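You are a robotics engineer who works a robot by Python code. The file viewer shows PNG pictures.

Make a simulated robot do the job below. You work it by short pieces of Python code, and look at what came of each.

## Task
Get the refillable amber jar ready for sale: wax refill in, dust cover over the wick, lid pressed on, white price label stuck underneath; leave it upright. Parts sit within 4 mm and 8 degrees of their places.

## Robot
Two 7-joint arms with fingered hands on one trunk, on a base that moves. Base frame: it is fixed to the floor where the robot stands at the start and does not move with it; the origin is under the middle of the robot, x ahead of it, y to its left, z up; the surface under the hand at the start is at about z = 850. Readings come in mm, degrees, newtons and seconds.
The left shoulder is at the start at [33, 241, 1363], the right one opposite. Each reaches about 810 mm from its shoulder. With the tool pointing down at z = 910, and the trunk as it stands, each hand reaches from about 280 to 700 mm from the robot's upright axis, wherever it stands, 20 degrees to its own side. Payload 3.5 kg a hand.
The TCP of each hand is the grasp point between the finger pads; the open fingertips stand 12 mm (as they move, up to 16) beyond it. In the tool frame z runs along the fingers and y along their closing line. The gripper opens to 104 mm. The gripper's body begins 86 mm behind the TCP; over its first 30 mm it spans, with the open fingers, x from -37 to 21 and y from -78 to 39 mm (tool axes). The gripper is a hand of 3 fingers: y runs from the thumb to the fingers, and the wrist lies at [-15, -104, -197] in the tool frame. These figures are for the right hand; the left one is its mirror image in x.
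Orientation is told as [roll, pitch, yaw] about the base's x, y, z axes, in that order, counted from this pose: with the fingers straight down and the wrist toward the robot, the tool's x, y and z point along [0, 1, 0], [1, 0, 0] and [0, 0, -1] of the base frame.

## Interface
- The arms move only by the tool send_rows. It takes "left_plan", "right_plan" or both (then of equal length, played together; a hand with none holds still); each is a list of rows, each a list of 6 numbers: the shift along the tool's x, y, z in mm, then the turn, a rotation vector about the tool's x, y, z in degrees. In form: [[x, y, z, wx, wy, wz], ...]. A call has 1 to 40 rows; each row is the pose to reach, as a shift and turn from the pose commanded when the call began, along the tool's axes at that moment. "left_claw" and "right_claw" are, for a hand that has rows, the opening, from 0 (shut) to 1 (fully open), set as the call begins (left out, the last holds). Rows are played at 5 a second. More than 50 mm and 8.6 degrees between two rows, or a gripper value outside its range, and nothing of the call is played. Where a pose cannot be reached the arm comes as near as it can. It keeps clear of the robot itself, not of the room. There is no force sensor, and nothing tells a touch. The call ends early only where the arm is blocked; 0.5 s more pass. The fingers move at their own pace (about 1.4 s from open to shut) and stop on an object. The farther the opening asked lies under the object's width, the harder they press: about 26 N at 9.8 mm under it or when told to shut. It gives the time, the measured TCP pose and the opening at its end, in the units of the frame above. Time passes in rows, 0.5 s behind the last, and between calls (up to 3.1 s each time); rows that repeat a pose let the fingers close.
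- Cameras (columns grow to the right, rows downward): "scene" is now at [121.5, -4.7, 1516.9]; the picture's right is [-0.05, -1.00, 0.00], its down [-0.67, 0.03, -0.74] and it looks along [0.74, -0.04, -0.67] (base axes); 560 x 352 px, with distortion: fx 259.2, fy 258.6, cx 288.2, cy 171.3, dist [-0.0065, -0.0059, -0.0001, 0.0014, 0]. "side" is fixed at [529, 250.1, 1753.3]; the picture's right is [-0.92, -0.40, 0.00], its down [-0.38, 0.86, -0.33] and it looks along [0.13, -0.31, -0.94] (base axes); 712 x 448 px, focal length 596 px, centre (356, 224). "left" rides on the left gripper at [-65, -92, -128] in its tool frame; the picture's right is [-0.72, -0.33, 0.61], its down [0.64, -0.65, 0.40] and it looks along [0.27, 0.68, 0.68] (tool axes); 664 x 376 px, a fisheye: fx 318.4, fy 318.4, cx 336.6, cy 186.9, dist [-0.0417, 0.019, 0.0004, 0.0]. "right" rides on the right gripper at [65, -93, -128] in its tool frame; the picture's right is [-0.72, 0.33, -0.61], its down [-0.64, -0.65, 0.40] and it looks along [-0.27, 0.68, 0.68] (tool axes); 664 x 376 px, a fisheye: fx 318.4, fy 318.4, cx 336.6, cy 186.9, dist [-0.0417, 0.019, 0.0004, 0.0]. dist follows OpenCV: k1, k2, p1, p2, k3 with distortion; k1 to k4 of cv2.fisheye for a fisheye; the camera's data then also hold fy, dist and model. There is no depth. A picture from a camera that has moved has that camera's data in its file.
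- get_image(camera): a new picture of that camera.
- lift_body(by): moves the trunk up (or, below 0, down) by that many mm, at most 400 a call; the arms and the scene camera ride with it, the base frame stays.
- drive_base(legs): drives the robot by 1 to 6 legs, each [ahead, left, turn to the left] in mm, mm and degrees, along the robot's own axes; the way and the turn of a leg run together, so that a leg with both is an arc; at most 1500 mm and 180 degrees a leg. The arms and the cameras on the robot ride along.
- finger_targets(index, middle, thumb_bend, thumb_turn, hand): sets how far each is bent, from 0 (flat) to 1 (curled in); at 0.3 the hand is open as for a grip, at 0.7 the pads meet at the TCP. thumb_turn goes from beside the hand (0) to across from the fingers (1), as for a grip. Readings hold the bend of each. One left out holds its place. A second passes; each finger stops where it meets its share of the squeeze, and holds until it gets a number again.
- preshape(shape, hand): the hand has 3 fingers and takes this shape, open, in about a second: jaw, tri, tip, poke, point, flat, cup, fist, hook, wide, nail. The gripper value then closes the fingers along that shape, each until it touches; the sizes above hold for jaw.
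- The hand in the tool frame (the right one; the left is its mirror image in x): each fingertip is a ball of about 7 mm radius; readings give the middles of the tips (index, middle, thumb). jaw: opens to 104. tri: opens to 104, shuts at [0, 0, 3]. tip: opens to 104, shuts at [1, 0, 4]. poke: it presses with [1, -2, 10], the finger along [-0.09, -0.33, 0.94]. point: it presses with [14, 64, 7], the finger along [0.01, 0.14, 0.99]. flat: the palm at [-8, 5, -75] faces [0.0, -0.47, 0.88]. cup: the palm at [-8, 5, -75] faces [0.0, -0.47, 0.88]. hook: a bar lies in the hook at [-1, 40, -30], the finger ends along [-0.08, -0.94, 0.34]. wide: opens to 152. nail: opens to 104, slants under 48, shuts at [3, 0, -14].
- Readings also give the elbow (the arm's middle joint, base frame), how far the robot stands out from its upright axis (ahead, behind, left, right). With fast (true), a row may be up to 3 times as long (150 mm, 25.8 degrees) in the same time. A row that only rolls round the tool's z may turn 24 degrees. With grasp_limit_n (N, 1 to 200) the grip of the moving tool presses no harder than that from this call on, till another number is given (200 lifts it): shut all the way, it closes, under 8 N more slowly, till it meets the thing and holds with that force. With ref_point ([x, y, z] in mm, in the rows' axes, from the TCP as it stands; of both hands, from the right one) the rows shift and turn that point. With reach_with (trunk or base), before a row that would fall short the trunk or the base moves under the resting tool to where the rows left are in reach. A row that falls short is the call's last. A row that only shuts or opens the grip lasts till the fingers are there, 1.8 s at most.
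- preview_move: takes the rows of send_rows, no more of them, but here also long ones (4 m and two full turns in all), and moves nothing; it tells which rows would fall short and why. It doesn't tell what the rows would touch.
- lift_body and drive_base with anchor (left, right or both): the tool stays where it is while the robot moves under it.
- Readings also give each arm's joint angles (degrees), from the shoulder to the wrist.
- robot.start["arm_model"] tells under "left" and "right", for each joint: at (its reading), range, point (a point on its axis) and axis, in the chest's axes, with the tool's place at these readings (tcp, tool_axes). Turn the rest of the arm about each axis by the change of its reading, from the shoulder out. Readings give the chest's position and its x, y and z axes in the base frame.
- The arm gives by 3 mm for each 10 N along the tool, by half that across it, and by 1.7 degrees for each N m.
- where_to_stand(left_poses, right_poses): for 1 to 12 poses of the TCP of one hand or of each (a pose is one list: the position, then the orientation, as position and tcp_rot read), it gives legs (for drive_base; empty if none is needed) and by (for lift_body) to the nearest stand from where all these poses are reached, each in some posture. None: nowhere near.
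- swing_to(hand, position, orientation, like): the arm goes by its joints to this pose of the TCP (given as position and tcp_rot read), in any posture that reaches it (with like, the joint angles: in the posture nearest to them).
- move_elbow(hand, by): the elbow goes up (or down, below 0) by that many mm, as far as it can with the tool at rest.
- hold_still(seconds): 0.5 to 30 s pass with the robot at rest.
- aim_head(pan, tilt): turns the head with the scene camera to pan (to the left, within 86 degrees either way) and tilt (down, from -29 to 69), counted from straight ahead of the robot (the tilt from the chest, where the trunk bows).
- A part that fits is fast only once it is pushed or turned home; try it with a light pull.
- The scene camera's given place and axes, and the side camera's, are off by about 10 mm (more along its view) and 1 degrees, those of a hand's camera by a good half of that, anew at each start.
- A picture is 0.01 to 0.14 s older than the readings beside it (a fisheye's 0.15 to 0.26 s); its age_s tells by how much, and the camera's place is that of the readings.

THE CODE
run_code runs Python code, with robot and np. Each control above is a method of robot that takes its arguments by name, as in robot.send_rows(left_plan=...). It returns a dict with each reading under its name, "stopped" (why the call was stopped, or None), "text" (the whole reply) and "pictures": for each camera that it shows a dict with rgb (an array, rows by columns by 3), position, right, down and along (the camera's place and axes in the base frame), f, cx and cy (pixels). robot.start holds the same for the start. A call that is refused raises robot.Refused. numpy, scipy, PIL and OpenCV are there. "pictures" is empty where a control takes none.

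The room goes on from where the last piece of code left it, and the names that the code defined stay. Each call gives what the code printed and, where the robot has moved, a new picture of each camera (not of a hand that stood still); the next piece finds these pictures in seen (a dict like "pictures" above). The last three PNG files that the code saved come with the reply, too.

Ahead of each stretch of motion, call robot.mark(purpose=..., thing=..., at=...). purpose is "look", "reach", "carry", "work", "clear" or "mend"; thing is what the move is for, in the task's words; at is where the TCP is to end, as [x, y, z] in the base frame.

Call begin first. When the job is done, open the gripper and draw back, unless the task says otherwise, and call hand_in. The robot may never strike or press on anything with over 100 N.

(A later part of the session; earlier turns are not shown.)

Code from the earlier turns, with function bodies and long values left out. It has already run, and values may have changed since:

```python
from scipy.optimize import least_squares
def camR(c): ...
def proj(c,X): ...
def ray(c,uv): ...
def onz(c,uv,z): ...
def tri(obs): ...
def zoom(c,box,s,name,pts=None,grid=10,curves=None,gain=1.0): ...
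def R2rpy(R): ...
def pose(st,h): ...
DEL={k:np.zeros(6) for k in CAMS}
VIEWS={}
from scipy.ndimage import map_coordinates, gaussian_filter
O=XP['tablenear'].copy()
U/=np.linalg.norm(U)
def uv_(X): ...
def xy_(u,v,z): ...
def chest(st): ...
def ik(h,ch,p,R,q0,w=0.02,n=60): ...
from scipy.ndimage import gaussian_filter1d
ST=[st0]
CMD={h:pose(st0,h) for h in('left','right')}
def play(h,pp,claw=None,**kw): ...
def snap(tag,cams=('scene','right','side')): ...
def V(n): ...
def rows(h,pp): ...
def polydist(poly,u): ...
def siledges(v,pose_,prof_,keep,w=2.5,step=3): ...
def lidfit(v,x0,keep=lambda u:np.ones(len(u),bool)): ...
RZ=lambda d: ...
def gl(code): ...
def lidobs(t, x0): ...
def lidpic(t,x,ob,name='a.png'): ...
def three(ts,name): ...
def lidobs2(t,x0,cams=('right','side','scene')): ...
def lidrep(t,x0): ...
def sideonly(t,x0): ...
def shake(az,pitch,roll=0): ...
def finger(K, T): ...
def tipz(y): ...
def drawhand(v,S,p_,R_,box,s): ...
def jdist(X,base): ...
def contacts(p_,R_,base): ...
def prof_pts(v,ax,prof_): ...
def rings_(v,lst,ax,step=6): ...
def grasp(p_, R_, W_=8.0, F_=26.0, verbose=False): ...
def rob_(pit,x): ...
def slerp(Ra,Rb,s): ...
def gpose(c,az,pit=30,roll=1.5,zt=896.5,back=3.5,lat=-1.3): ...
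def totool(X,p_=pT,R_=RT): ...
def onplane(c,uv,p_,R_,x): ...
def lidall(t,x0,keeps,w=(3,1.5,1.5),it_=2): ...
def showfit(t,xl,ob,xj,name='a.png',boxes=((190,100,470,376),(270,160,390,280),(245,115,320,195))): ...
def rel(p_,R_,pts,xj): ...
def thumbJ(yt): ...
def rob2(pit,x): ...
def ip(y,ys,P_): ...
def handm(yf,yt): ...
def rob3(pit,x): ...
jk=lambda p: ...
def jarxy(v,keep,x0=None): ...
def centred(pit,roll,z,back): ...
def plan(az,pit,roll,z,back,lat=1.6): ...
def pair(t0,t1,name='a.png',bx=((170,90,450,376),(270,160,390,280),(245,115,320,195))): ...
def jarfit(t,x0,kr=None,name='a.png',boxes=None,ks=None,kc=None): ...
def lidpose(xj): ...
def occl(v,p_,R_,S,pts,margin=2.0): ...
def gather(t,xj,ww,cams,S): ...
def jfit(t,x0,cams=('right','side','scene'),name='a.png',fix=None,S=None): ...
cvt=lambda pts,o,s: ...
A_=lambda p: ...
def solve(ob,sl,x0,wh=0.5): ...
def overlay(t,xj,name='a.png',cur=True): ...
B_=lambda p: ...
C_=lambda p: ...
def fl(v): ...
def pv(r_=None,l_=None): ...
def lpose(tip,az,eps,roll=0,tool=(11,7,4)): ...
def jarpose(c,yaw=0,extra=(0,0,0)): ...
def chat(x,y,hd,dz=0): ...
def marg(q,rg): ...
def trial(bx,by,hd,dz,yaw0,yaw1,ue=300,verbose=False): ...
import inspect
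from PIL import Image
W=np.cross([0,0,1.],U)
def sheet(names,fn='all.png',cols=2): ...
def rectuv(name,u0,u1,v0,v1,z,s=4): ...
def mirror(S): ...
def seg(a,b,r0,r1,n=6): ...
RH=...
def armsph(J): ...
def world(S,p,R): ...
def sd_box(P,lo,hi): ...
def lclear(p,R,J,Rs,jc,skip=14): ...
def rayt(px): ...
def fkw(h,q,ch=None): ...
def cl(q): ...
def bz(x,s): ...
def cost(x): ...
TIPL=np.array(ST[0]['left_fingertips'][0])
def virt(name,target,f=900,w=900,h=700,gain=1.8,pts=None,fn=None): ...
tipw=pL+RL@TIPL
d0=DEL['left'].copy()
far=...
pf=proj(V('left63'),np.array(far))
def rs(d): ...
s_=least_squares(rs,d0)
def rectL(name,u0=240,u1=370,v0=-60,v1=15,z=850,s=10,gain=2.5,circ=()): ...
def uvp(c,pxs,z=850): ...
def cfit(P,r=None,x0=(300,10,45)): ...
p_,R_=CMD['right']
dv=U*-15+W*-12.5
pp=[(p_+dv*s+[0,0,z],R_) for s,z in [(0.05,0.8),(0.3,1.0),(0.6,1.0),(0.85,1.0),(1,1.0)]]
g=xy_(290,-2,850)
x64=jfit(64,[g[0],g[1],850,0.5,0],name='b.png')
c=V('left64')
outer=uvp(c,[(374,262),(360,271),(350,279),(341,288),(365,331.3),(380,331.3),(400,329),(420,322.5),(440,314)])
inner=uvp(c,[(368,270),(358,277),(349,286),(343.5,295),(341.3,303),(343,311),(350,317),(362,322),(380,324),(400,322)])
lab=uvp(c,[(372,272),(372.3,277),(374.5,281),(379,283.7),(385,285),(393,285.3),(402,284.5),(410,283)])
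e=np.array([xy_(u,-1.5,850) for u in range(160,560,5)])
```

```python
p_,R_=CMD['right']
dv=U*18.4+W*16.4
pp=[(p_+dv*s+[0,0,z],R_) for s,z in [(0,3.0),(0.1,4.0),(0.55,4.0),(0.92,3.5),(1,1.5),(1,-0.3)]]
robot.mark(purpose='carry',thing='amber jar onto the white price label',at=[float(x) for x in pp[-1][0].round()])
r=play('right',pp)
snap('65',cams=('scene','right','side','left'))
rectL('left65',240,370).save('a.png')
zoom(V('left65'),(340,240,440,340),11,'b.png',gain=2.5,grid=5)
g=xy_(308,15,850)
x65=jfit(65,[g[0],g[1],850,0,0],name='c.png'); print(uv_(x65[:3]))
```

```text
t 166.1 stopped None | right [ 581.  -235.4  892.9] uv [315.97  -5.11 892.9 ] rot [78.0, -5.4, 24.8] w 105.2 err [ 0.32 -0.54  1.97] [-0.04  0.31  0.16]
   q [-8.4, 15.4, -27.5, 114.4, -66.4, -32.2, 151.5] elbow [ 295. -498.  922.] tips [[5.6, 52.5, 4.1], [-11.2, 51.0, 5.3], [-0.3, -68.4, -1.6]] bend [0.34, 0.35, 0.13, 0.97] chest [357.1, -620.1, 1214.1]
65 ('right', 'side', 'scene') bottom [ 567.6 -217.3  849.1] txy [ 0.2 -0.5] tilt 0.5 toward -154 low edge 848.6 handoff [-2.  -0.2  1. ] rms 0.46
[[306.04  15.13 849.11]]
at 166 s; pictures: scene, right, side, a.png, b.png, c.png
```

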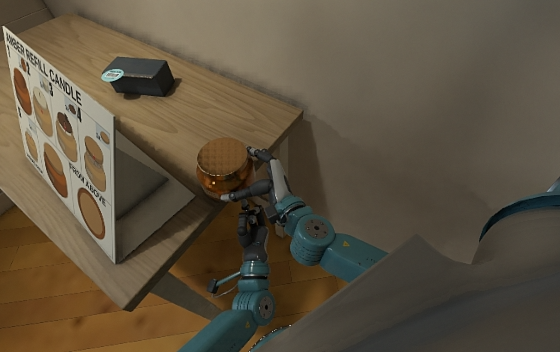

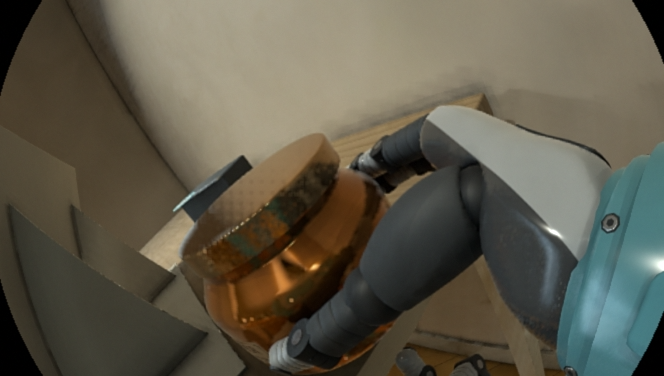

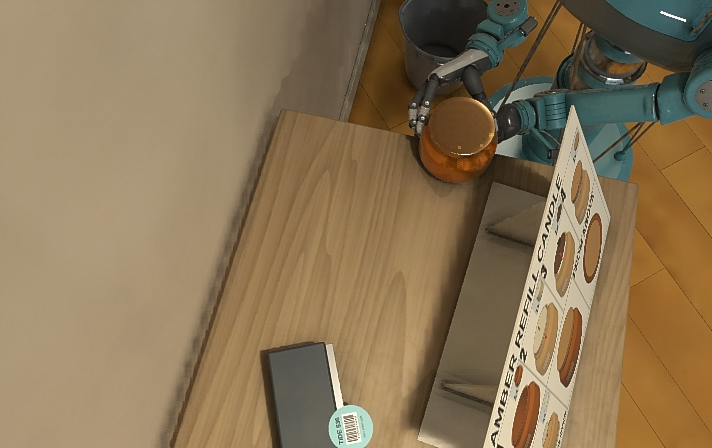

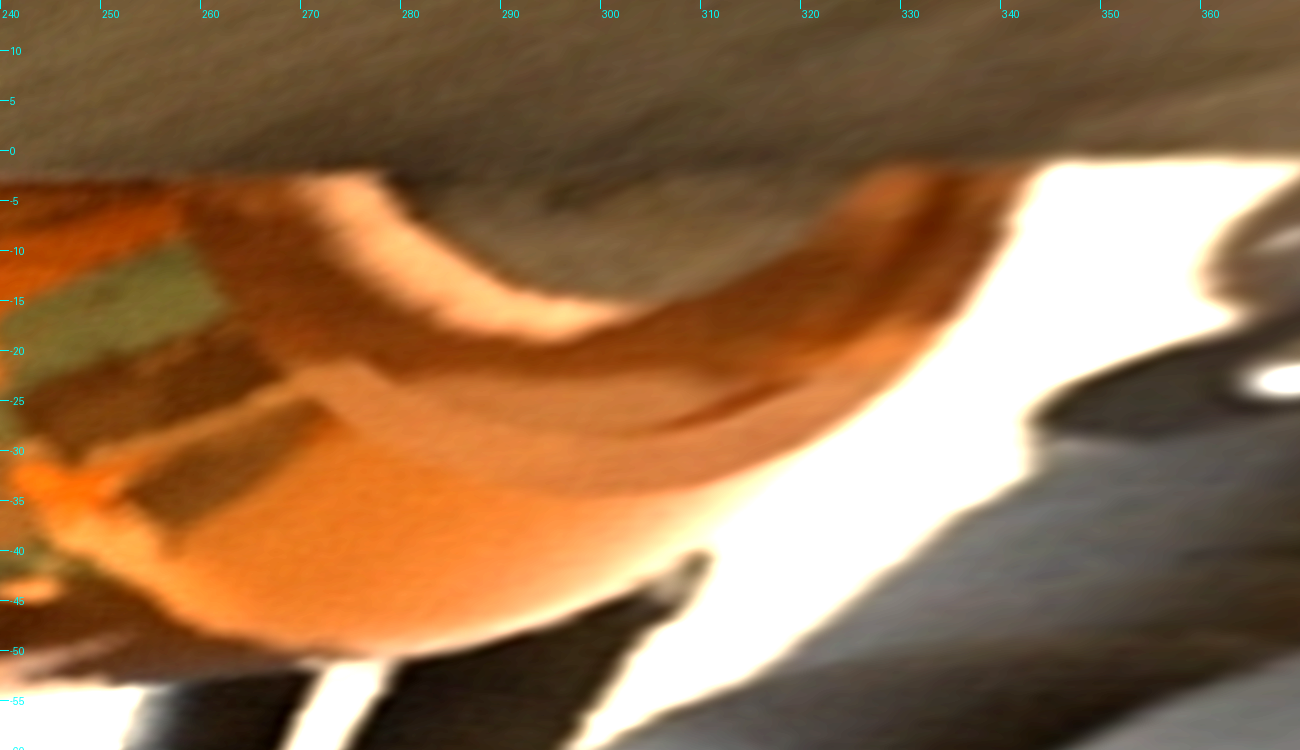

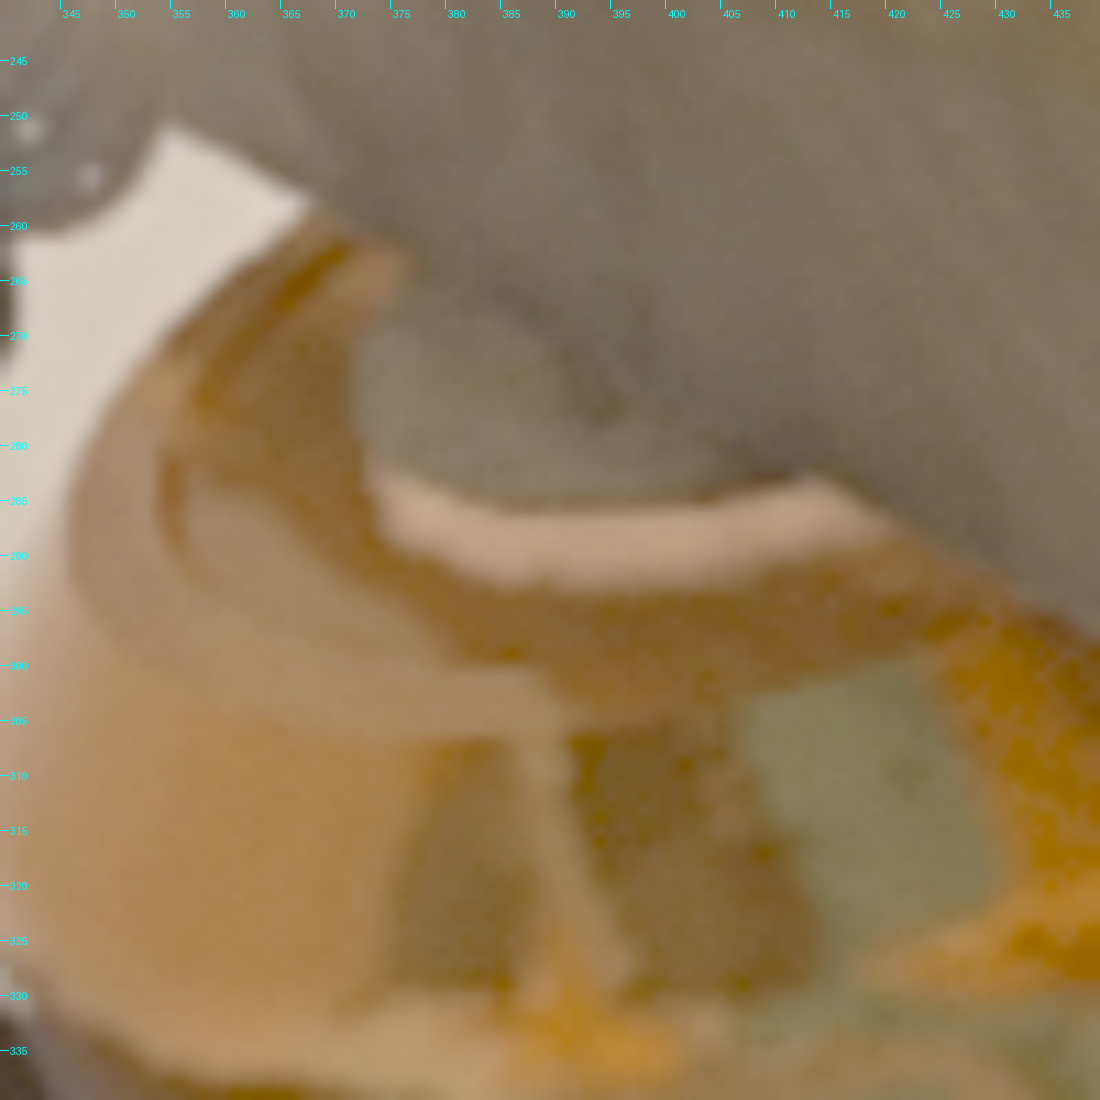

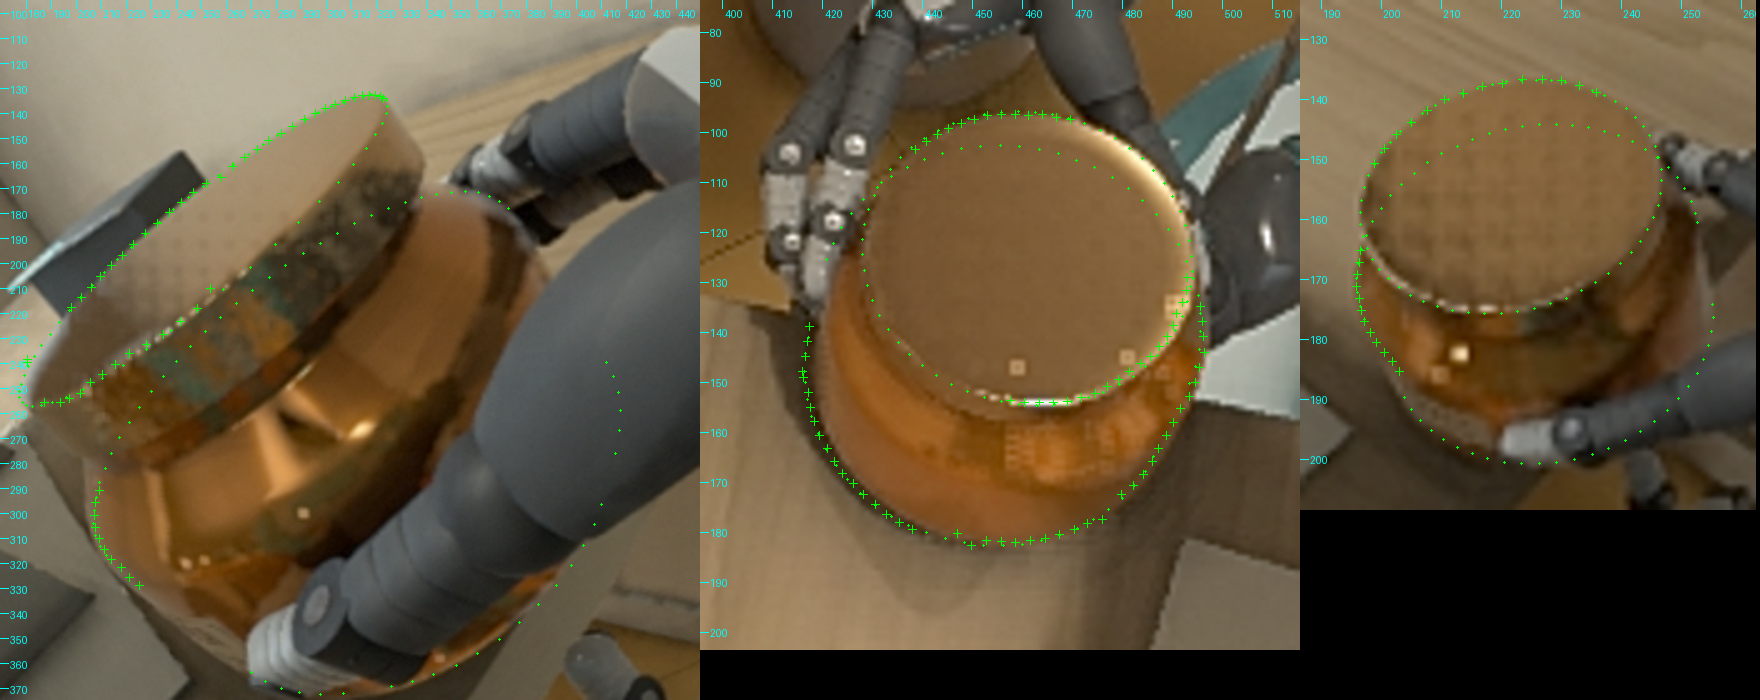

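```python
snap('66',cams=('left','side','scene','right'))
print(np.abs(V('left66')['rgb'].astype(int)-V('left65')['rgb']).mean(), V('left66')['age_s'], V('left65')['age_s'])
def arc(name,c0,r0,angs,z=850,win=2.5,chan=None):
    c=V(name); img=c['rgb'].astype(float); out=[]
    for a in np.radians(angs):
        rr=np.arange(r0-win,r0+win,0.1); pr=[]
        for da in np.radians([-2,0,2]):
            X=O[None]*[1,1,0]+(c0[0]+rr*np.cos(a+da))[:,None]*U+(c0[1]+rr*np.sin(a+da))[:,None]*W+[0,0,z]
            p=proj(c,X); pr.append(np.stack([map_coordinates(img[...,k],[p[:,1],p[:,0]],order=3) for k in range(3)],1))
        g=np.linalg.norm(np.gradient(gaussian_filter1d(np.mean(pr,0),3,axis=0,mode='nearest'),axis=0),axis=1)
        k=np.argmax(g[3:-3])+3
        out.append([c0[0]+rr[k]*np.cos(a),c0[1]+rr[k]*np.sin(a),g[k]*10])
    return np.array(out)
def rfit(P,r=None,x0=None):
    x0=np.array(x0,float)
    s=least_squares(lambda x:(np.linalg.norm(P[:,:2]-x[:2],axis=1)-(r or x[2])),x0[:2 if r else 3],loss='soft_l1',f_scale=0.3)
    return s.x.round(2),round(float(np.median(np.abs(s.fun))),2)
for n,rc,lc in (('left63',(298.3,11),(307.2,20.2)),('left64',(284.8,-2.2),(302.7,13.7)),('left66',(300.5,12.5),(302.5,13))):
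    A_o=arc(n,rc,47,np.r_[np.arange(207,232,3),np.arange(292,340,3)]); A_l=arc(n,lc,28.3,np.arange(232 if n=='left63' else 218,306 if n=='left63' else 322,4))
    print(n,'ring',rfit(A_o,None,(*rc,47)),rfit(A_o,46.8,(*rc,47)),'label',rfit(A_l,None,(*lc,28)),rfit(A_l,28.3,(*lc,28)))
rc=rfit(A_o,46.8,(*rc,47))[0]; lc=rfit(A_l,28.3,(*lc,28))[0]
rectL('left66',240,370,circ=[(*rc,46.8),(*rc,41.1),(*lc,28.3)]).save('a.png')
```

```text
2.748411197983423 0.189 0.189
left63 ring (array([297.95,   9.96,  46.46]), 0.11) (array([297.94,  10.44]), 0.14) label (array([306.89,  19.59,  28.08]), 0.15) (array([306.9 ,  19.83]), 0.13)
left64 ring (array([284.91,  -3.19,  45.93]), 0.05) (array([284.94,  -1.93]), 0.14) label (array([302.19,  14.51,  29.35]), 0.2) (array([302.17,  13.31]), 0.27)
left66 ring (array([299.78,  10.72,  45.42]), 0.15) (array([299.7 ,  12.63]), 0.32) label (array([301.46,  12.53,  28.28]), 0.21) (array([301.46,  12.56]), 0.21)
at 166 s; pictures: a.png
```

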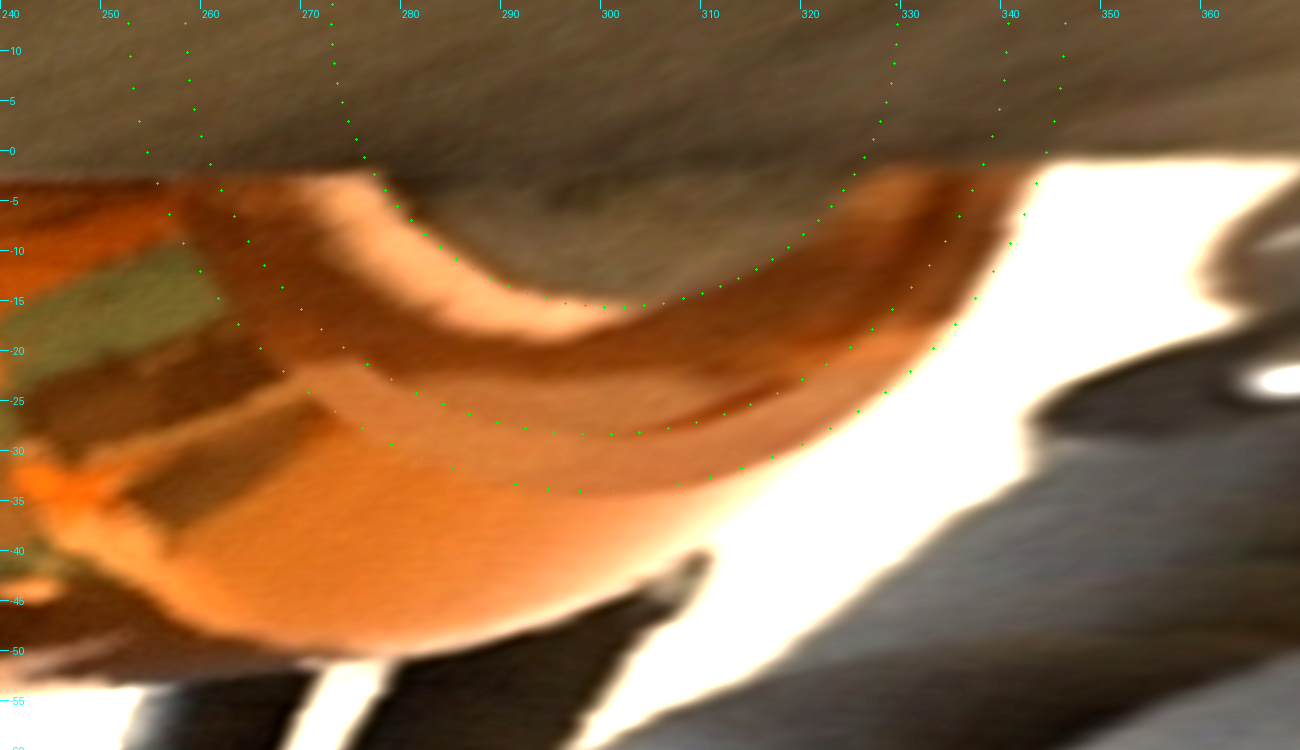

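```python
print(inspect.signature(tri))
def tri2(obs):
    A=np.zeros((3,3));b=np.zeros(3)
    for n,px in obs:
        c=V(n); d=np.ravel(ray(c,px)); d/=np.linalg.norm(d); M=np.eye(3)-np.outer(d,d); A+=M;b+=M@c['position']
    X=np.linalg.solve(A,b); return X,[np.round(np.ravel(proj(V(n),X))-px,1) for n,px in obs]
pL,RL=pose(ST[0],'left')
mcp,e1=tri2([('left62',(287,308)),('side62',(496,129)),('scene62',(241.5,230.5))])
ipj,e2=tri2([('left62',(325,262)),('side62',(478,133)),('scene62',(242,214))])
print(RL.T@(mcp-pL),e1,uv_(mcp)); print(RL.T@(ipj-pL),e2,uv_(ipj))
tipw=pL+RL@TIPL
dfin=xy_(304,-10.4,845)-tipw
jc=x65[:3].copy(); jc[2]=850
pRr,RRr=pose(ST[0],'right'); RsN=world(RH,pRr,RRr)
for nm,X,r_ in (('mcp',mcp,13),('ip',ipj,11)):
    Y=X+dfin; dr=np.linalg.norm(Y[:2]-jc[:2])
    prof=np.array([(47,850),(52,853),(58,859),(60,862),(60,907)]); dd=min(np.hypot(dr-a,Y[2]-b) for a,b in np.vstack([np.linspace(prof[i],prof[i+1],20) for i in range(4)]))
    print(nm,uv_(Y).round(),'r',round(dr),'to jar',round(dd-r_,1),'to right hand',round(min(np.linalg.norm(Y-a)-b for a,b in RsN)-r_,1))
print('distal dir',(np.array([U,W,[0,0,1]])@RL@np.array([0.09,-0.33,0.94])).round(2))
```

```text
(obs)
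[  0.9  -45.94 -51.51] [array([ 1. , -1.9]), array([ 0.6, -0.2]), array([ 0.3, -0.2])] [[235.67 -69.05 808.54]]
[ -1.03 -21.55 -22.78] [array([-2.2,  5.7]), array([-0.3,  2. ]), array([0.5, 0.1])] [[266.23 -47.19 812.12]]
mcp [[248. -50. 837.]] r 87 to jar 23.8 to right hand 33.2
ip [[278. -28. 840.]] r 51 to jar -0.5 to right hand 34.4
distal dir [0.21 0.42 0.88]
at 166 s; pictures: none, as the robot has not moved
```

```python
ch=chest(ST[0]); qL=np.array(ST[0]['left_joint angles'])
POKE=seg((12,28,-77),(6,22,-34),10,8.5)+seg((6,22,-34),(3.3,3.5,-13),7.5,8)+seg((3.3,3.5,-13),(1.8,-2.2,2.1),7.5,7)\
   +seg((-10,31,-75),(-14,28,-32),10,9)+seg((-14,28,-32),(-9,-2,-30),9,8)\
   +seg((6,-29,-92),(-0.9,-46,-51.5),14.5,13)+seg((-0.9,-46,-51.5),(1,-21.5,-22.8),11,11.5)+[((5.9,-3.5,-41.7),8)]\
   +[((-3,20,-85),24),((-8,-30,-90),24),((-8,-20,-115),35),((-12,-60,-150),42),((-15,-104,-197),48),((65,-93,-128),26),((30,-100,-150),22)]
LH=mirror(POKE); LHP=np.array([s[0] for s in LH]); LHr=np.array([s[1] for s in LH])
PF=np.vstack([np.linspace(a,b,25) for a,b in zip([(0,850),(47,850),(52,853),(58,859),(60,862)],[(47,850),(52,853),(58,859),(60,862),(60,907)])])
m_=np.ones(len(LH),bool); m_[12:18]=False
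for az in (52,60,68,76):
  for eps in (46,50,54,58):
    for roll in (-30,-42,-54):
        p,R=lpose(xy_(304,-10.4,846.5),az,eps,roll,TIPL)
        o=ik('left',ch,p,R,qL)
        p2,R2=lpose(xy_(304,-14,832),az,eps,roll,TIPL); o2=ik('left',ch,p2,R2,o[0])
        if o[1]>0.5 or o2[1]>0.5: continue
        P=p+LHP@R.T; rz=np.c_[np.linalg.norm(P[:,:2]-jc[:2],axis=1),P[:,2]]
        dj=(np.linalg.norm(rz[:,None]-PF[None],axis=2).min(1)-LHr)[m_].min()
        d=lclear(p,R,o[2],RsN,jc)
        if dj>2: print(az,eps,roll,o[0].round(),'elb2',round(o2[0][3]),'jar',round(dj,1),d,'cam',uv_(p+R@[-65,-92,-128]).round())
```

```text
at 166 s; pictures: none, as the robot has not moved
```

```python
for az in (52,62,72):
  for eps in (43,47,51,55):
    for roll in (-30,-45):
        p,R=lpose(xy_(304,-10.4,846.5),az,eps,roll,TIPL)
        o=ik('left',ch,p,R,qL)
        p2,R2=lpose(xy_(304,-14,832),az,eps,roll,TIPL); o2=ik('left',ch,p2,R2,o[0])
        P=p+LHP@R.T; rz=np.c_[np.linalg.norm(P[:,:2]-jc[:2],axis=1),P[:,2]]
        dj=(np.linalg.norm(rz[:,None]-PF[None],axis=2).min(1)-LHr); k=np.argmin(np.where(m_,dj,99))
        d=lclear(p,R,o[2],RsN,jc)
        print(az,eps,roll,'err',round(o[1],1),round(o2[1],1),'elb',round(o[0][3]),round(o2[0][3]),'jar',round(dj[k],1),k,'table',d['table'],'right',d['right'])
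```

```text
52 43 -30 err 0.0 0.0 elb 57 51 jar -3.2 41 table 7 right 29
52 43 -45 err 0.0 0.0 elb 53 46 jar -1.4 41 table 7 right 32
52 47 -30 err 0.0 0.0 elb 48 41 jar -1.3 41 table 7 right 32
52 47 -45 err 0.0 0.0 elb 44 35 jar 0.6 41 table 6 right 34
52 51 -30 err 0.1 0.0 elb 38 25 jar 0.6 41 table 6 right 35
52 51 -45 err 0.0 2.8 elb 31 11 jar 2.4 41 table 6 right 37
52 55 -30 err 0.1 13.1 elb 16 20 jar 2.6 41 table 5 right 38
52 55 -45 err 7.3 19.8 elb 6 5 jar 4.2 41 table 5 right 40
62 43 -30 err 0.0 0.0 elb 52 45 jar -2.4 41 table 8 right 29
62 43 -45 err 0.0 0.0 elb 50 43 jar -1.2 41 table 9 right 32
62 47 -30 err 0.0 0.0 elb 43 34 jar -0.7 41 table 7 right 33
62 47 -45 err 0.1 0.0 elb 41 31 jar 0.6 41 table 8 right 35
62 51 -30 err 0.0 3.0 elb 31 11 jar 1.1 41 table 6 right 36
62 51 -45 err 0.0 6.4 elb 27 7 jar 2.4 41 table 8 right 37
62 55 -30 err 6.5 20.2 elb 14 20 jar 2.9 41 table 6 right 38
62 55 -45 err 10.5 23.8 elb 18 22 jar 4.2 41 table 7 right 40
72 43 -30 err 0.0 0.0 elb 43 34 jar -1.4 41 table 8 right 30
72 43 -45 err 0.1 0.0 elb 44 35 jar -0.5 41 table 9 right 33
72 47 -30 err 0.0 3.1 elb 32 18 jar 0.2 41 table 8 right 34
72 47 -45 err 0.1 0.8 elb 33 13 jar 1.1 41 table 9 right 36
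72 51 -30 err 5.4 16.8 elb 18 17 jar 1.7 41 table 7 right 36
72 51 -45 err 3.2 15.0 elb 12 12 jar 2.8 41 table 8 right 38
72 55 -30 err 19.2 30.7 elb 16 15 jar 3.4 41 table 6 right 39
72 55 -45 err 57.3 64.2 elb 2 2 jar 4.4 41 table 7 right 40
at 166 s; pictures: none, as the robot has not moved
```

```python
AZ,EPS,ROL=60,49,-42
pLr,RLr=pose(ST[0],'left'); eL=pLr-CMD['left'][0]; print(eL)
def Lp(u,v,z,s=1.0):
    p,R=lpose(xy_(u,v,z),62+(AZ-62)*s,43+(EPS-43)*s,-30+(ROL+30)*s,TIPL); return p-eL,R
pp=[Lp(295,-26,822,0.2),Lp(299,-21,829,0.55),Lp(302.5,-15,835,0.85),Lp(304,-11.5,838,1),Lp(304,-10.8,839,1)]
q=qL
for p,R in pp+[Lp(304,-10.4,845)]:
    o=ik('left',ch,p+eL,R,q); q=o[0]; print(q.round(),round(o[1],1),lclear(p+eL,R,o[2],RsN,jc),uv_(p+R@[-65,-92,-128]).round())
print(robot.preview_move(left_plan=rows('left',pp))['text'])
ppU=pp
```

```text
[ 0.01 -1.   -1.52]
[  28.   -8.  -86.   42. -111.  -59.  -11.] 0.0 {'table': 26, 'tabletip': 18, 'card': 84, 'leg': 59, 'right': 54, 'jar': 23} [[139. -57. 763.]]
[  30.   -9.  -89.   38. -114.  -61.   -3.] 0.0 {'table': 19, 'tabletip': 13, 'card': 77, 'leg': 51, 'right': 49, 'jar': 17} [[146. -42. 760.]]
[  32.  -10.  -91.   34. -116.  -63.    4.] 0.0 {'table': 12, 'tabletip': 7, 'card': 70, 'leg': 45, 'right': 45, 'jar': 12} [[152. -28. 758.]]
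[  33.  -11.  -93.   31. -117.  -65.    8.] 0.0 {'table': 9, 'tabletip': 4, 'card': 66, 'leg': 44, 'right': 44, 'jar': 10} [[155. -20. 757.]]
[  33.  -11.  -92.   32. -117.  -64.    8.] 0.0 {'table': 8, 'tabletip': 3, 'card': 66, 'leg': 43, 'right': 43, 'jar': 9} [[155. -20. 758.]]
[  34.   -9.  -92.   36. -116.  -63.    6.] 0.0 {'table': 8, 'tabletip': 2, 'card': 64, 'leg': 43, 'right': 37, 'jar': 3} [[155. -19. 764.]]
every row is in reach
left fingertips at the last pose, as now bent (base frame): [[570.0, -243.0, 840.0], [557.0, -280.0, 808.0], [553.0, -264.0, 806.0]]
at 166 s; pictures: scene, side
```

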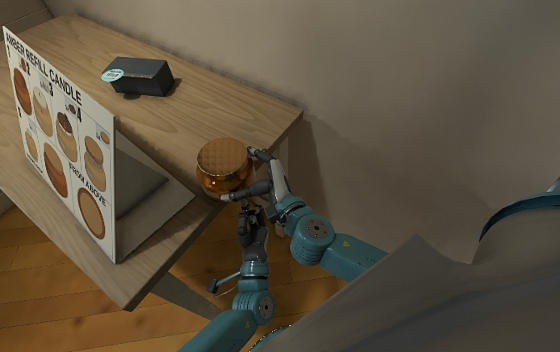

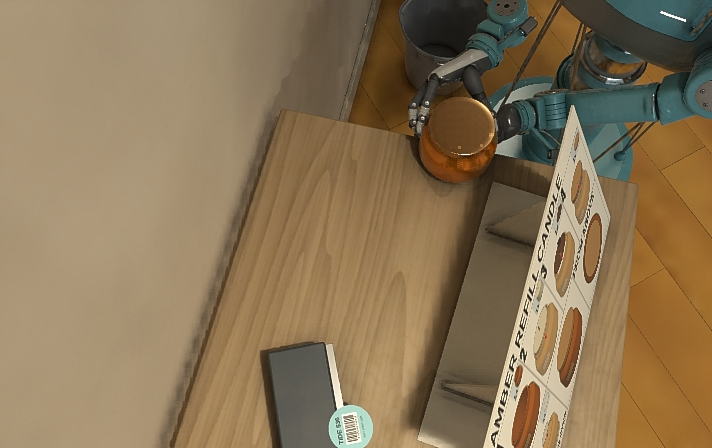

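```python
robot.mark(purpose='reach',thing='white price label',at=[float(x) for x in (ppU[-1][0]+eL).round()])
r=play('left',ppU)
print(r['right_position'],r['right_tcp_rot'],r['right_fingertips'],r['right_grip_width'])
snap('67',cams=('left','side','scene','right'))
pL,RL=pose(ST[0],'left'); tipw=pL+RL@np.array(r['left_fingertips'][0]); print(uv_(tipw))
e=np.array([xy_(u,-2,z) for u in range(200,400,5) for z in (850,820)])
im,pj,back=virt('left67',xy_(300,-15,845),fn='a.png',f=2000,w=1200,h=900,gain=2.3,pts=np.vstack([e,tipw]))
rectL('left67',240,370).save('b.png')
```

```text
t 167.3 stopped None | left [ 572.6 -245.4  837.8] uv [305.91 -13.44 837.8 ] rot [150.1, 29.0, 9.9] w 0.3 err [ 0.46 -0.94 -0.85] [ 0.28 -0.13 -0.21]
   q [33.4, -10.6, -92.7, 31.4, -117.3, -64.6, 8.3] elbow [ -53. -142.  951.] tips [[-1.8, -2.2, 2.1], [8.7, -3.8, -47.1], [-5.9, -3.5, -41.7]] bend [0.71, 0.93, 1.0, 1.0] chest [357.0, -619.9, 1214.0]
[580.6, -235.2, 892.4] [77.8, -5.3, 24.7] [[5.6, 52.5, 4.1], [-11.2, 51.0, 5.3], [-0.3, -68.4, -1.6]] 105.2
[[304.45 -10.82 839.67]]
at 167 s; pictures: scene, left, side, a.png, b.png
```

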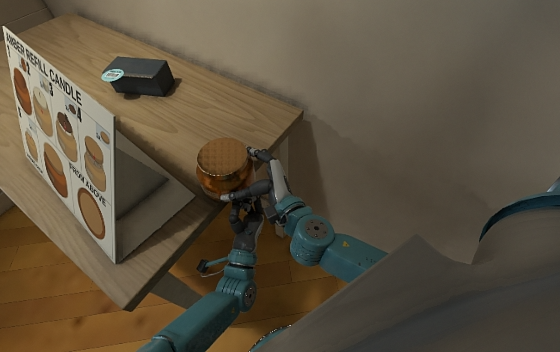

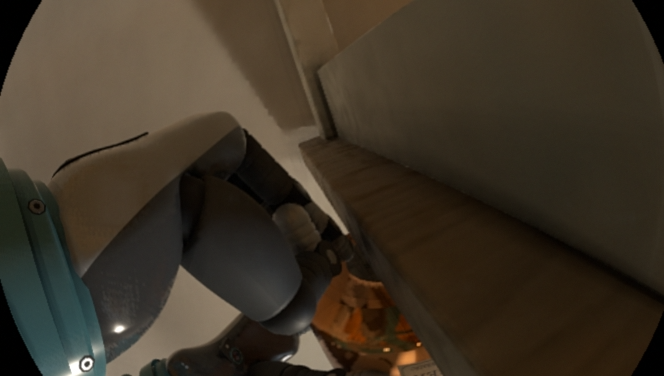

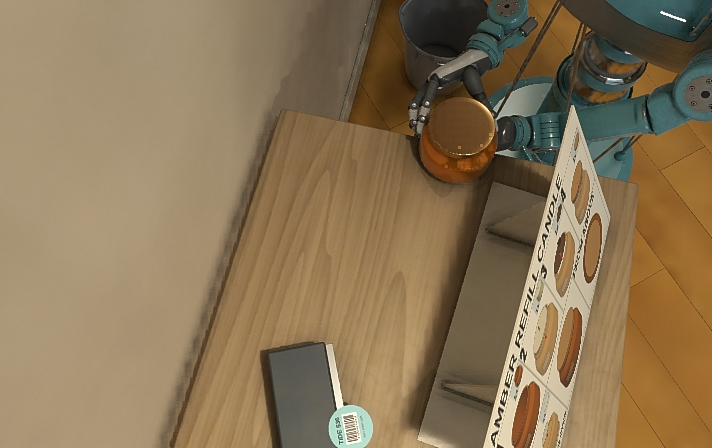

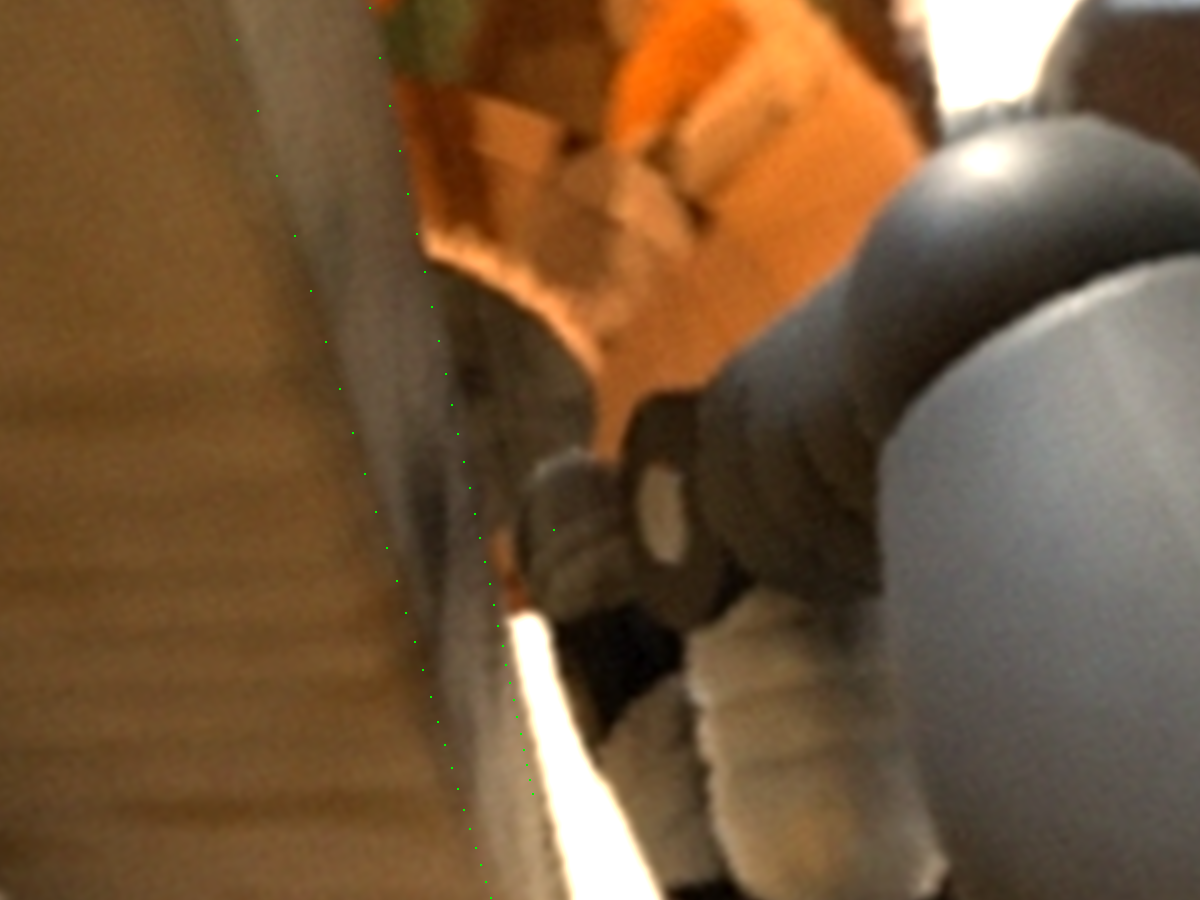

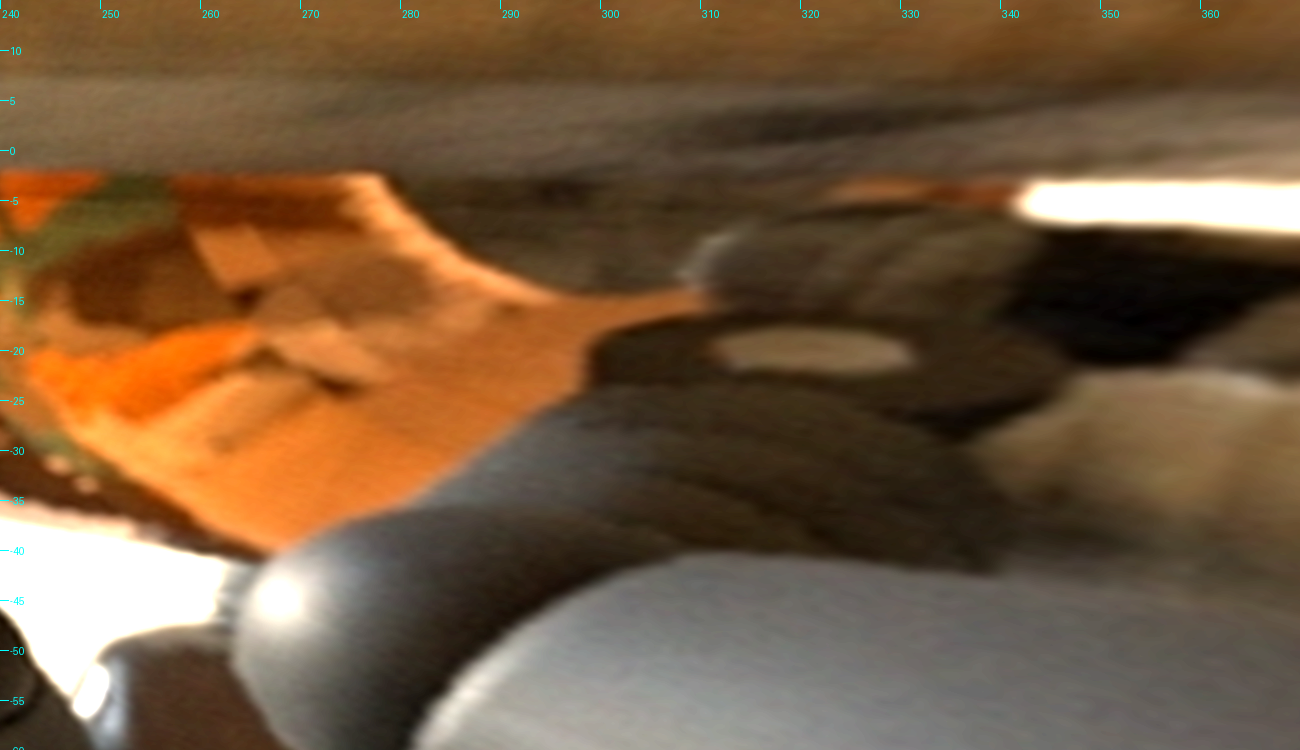

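```python
snap('68',cams=('left',))
for n in ('left62','left66','left67','left68'):
    c=V(n); print(n,uv_(c['position']).round(2),c['along'].round(4),proj(c,tipw).round(1))
c=V('left68'); print(RL.T@(c['position']-pL), RL.T@c['along'])
zoom(c,(310,210,400,300),11,'a.png',pts=proj(c,tipw),gain=4,grid=5)
print(ST[0]['left_position'],ST[0]['left_tcp_rot'])
print(R2rpy(RL), R2rpy(CMD['left'][1]))
```

```text
left62 [[130.66 -68.17 762.23]] [0.88 0.45 0.13] [[374.7 264.5]]
left66 [[130.43 -68.33 762.33]] [0.88 0.45 0.13] [[375.  264.3]]
left67 [[151.34 -21.9  757.06]] [0.92 0.27 0.3 ] [[346.6 248. ]]
left68 [[151.34 -21.9  757.06]] [0.92 0.27 0.3 ] [[346.6 248. ]]
[ -64.14  -95.98 -130.99] [0.26 0.69 0.68]
[572.6, -245.4, 837.8] [150.1, 29.0, 9.9]
[150.1  29.    9.9] [149.81  29.18   9.97]
at 167 s; pictures: a.png
```

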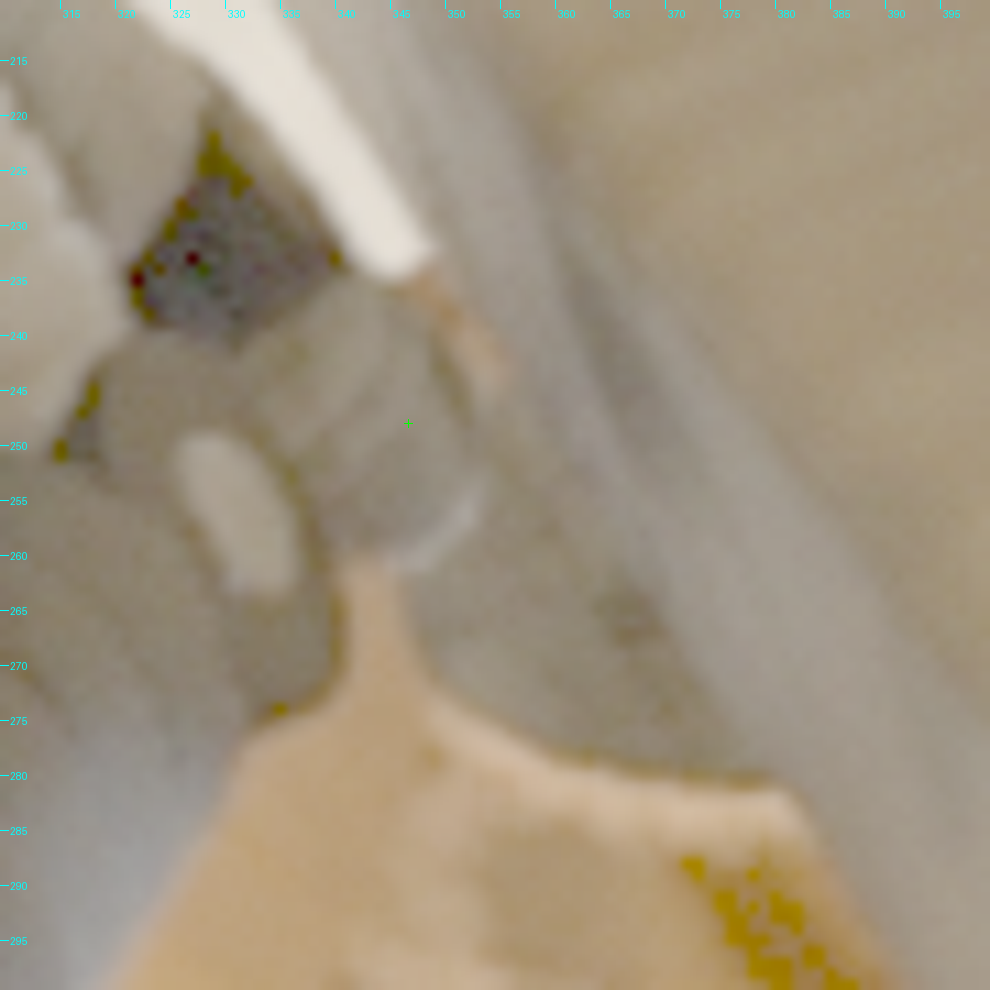

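```python
print([type(x) for x in VIEWS['left67']])
def raw(n):
    for x in VIEWS[n]:
        if isinstance(x,dict) and 'position' in x: return x
c0=raw('left0'); p0L,R0L=pose(robot.start,'left')
Cm=R0L.T@camR(c0).T if False else None
A0=np.stack([c0['right'],c0['down'],c0['along']],1); Mc=R0L.T@A0; tc=R0L.T@(np.array(c0['position'])-p0L); print(tc,Mc.round(3))
for n in ('left62','left63','left64','left66','left67','left68'):
    c=raw(n); A=np.stack([c['right'],c['down'],c['along']],1); Rt=A@Mc.T; pt=np.array(c['position'])-Rt@tc
    tw=pt+Rt@TIPL
    print(n,uv_(pt).round(2),R2rpy(Rt).round(2),'tip',uv_(tw).round(2),proj(V(n),tw).round(1))
```

```text
[<class 'str'>, <class 'dict'>]
[ -63.8   -94.08 -128.06] [[-0.72  0.64  0.27]
 [-0.33 -0.65  0.68]
 [ 0.61  0.4   0.68]]
left62 [[291.66 -29.81 811.48]] [151.99  39.2   22.05] tip [[290.09 -27.5  813.65]] [[344.2 243.3]]
left63 [[291.54 -29.74 811.46]] [152.03  39.24  22.06] tip [[289.98 -27.44 813.63]] [[344.2 243.3]]
left64 [[291.54 -29.74 811.47]] [152.03  39.24  22.06] tip [[289.98 -27.43 813.65]] [[344.2 243.3]]
left66 [[291.5  -30.07 811.45]] [152.06  39.24  22.07] tip [[289.94 -27.76 813.63]] [[344.2 243.3]]
left67 [[305.52 -13.88 834.36]] [149.98  29.08   9.65] tip [[304.08 -11.25 836.23]] [[344.2 243.3]]
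left68 [[305.52 -13.88 834.36]] [149.98  29.08   9.65] tip [[304.08 -11.25 836.23]] [[344.2 243.3]]
at 167 s; pictures: none, as the robot has not moved
```

```python
def tipin(n):
    c=V(n); d=np.ravel(ray(c,(342.3,248.8))); d/=np.linalg.norm(d); return uv_(c['position']+d*174.5)[0]
def edgev(n,u0,u1,z=850):
    im=rectuv(n,u0,u1,-12,12,z,10).astype(float).mean(1); g=np.linalg.norm(np.gradient(gaussian_filter1d(im,3,axis=0),axis=0),axis=1)
    return 12-np.argmax(g)/10
print('66 tip',tipin('left66').round(1),'edge',edgev('left66',270,278),edgev('left66',345,365))
print('68 tip',tipin('left68').round(1),'edge',edgev('left68',240,250),edgev('left68',274,278),edgev('left68',345,365))
A_l=arc('left68',(300,13),28.3,np.arange(218,282,4)); print(rfit(A_l,28.3,(300,13,28)),rfit(A_l,None,(300,13,28)),A_l[:,1].min())
c=V('left68'); print(uvp(c,[(352,244),(349,238),(353.5,252)],z=839).round(1))
zoom(V('right67'),(360,320,480,376),9,'a.png',pts=proj(V('right67'),tipw),gain=1.8,grid=5)
zoom(V('scene67'),(205,175,285,245),13,'b.png',pts=proj(V('scene67'),tipw),gain=2.2,grid=5)
```

```text
66 tip [291.7 -29.5 816.6] edge -2.4000000000000004 -1.1999999999999993
68 tip [304.9 -13.2 839.4] edge -2.0999999999999996 -2.5 -7.300000000000001
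(array([301.21,  13.56]), 0.09) (array([302.61,  16.36,  31.32]), 0.08) -17.005122482869645
[[305.3  -7.3]
 [313.4  -7. ]
 [296.3  -8.7]]
at 167 s; pictures: a.png, b.png
```

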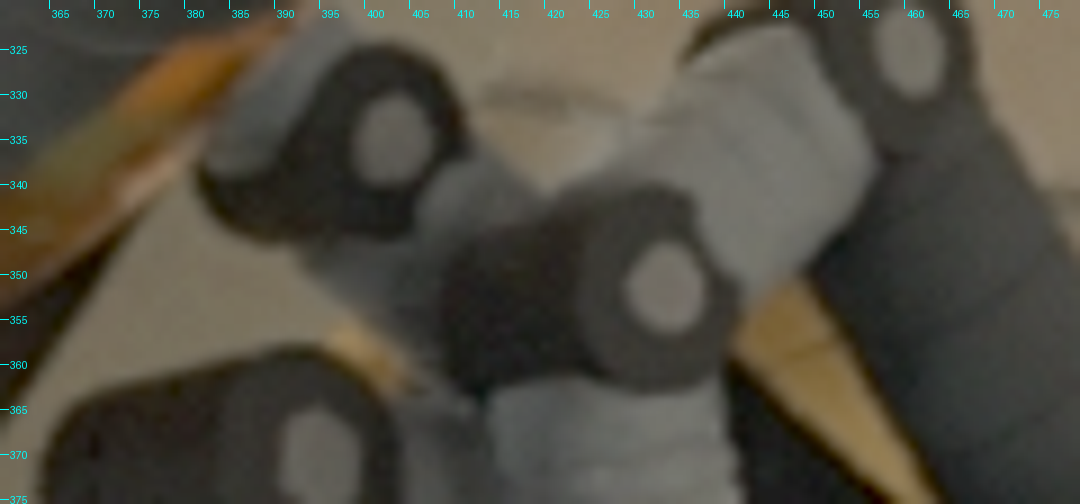

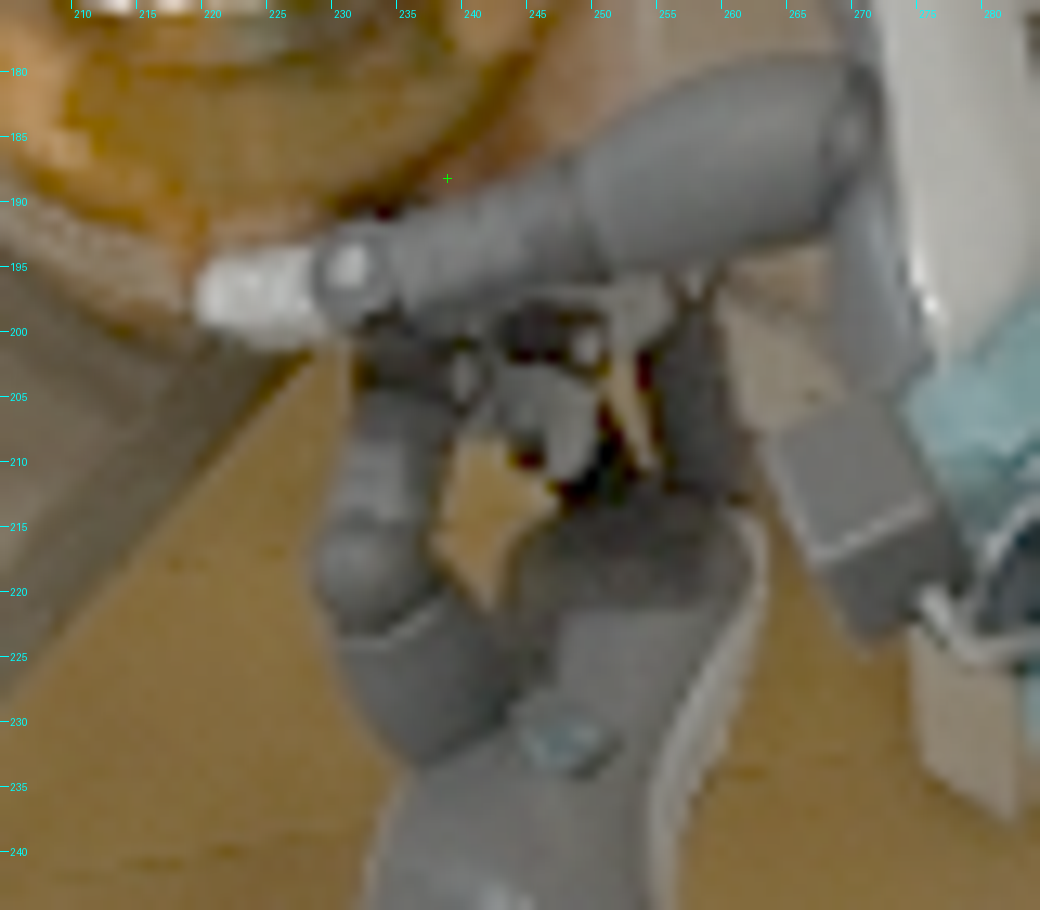

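```python
p_,R_=CMD['left']
def Lr(du,dv,dz): return (p_+U*du+W*dv+[0,0,dz],R_)
pp=[Lr(-1.5,3.0,0),Lr(-2,3.3,1.5),Lr(-2,3.3,4),Lr(-2,3.3,6.5),Lr(-2,3.5,8.7),Lr(-2,3.7,10.5),Lr(-2,3.7,10.5)]
robot.mark(purpose='work',thing='white price label',at=[float(x) for x in (pp[-1][0]+eL).round()])
pL0=p_.copy()
r=play('left',pp)
print(r['right_position'],r['right_tcp_rot'],r['right_fingertips'],r['right_grip_width'])
snap('69',cams=('left','side','scene','right'))
pL,RL=pose(ST[0],'left'); tipw=pL+RL@np.array(r['left_fingertips'][0]); print(uv_(tipw))
im,pj,back=virt('left69',xy_(300,-15,845),fn='a.png',f=2000,w=1200,h=900,gain=2.6)
rectL('left69',240,370).save('b.png')
```

```text
t 169.4 stopped None | left [ 567.5 -245.3  844.2] uv [300.91 -12.43 844.2 ] rot [149.9, 29.6, 9.6] w 0.3 err [-2.01 -4.12 -4.95] [ 0.    0.43 -0.41]
   q [33.5, -6.4, -91.7, 39.8, -116.1, -61.6, 4.3] elbow [ -75. -132.  946.] tips [[-2.1, 2.8, 4.4], [8.7, -3.8, -47.1], [-5.4, -3.4, -41.8]] bend [0.7, 0.93, 1.0, 1.0] chest [357.1, -620.2, 1214.0]
[580.0, -234.2, 893.2] [78.1, -5.5, 24.8] [[5.6, 52.5, 4.1], [-11.2, 51.0, 5.3], [-0.3, -68.4, -1.6]] 105.1
[[304.76  -8.45 845.21]]
at 169 s; pictures: scene, left, side, a.png, b.png
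```

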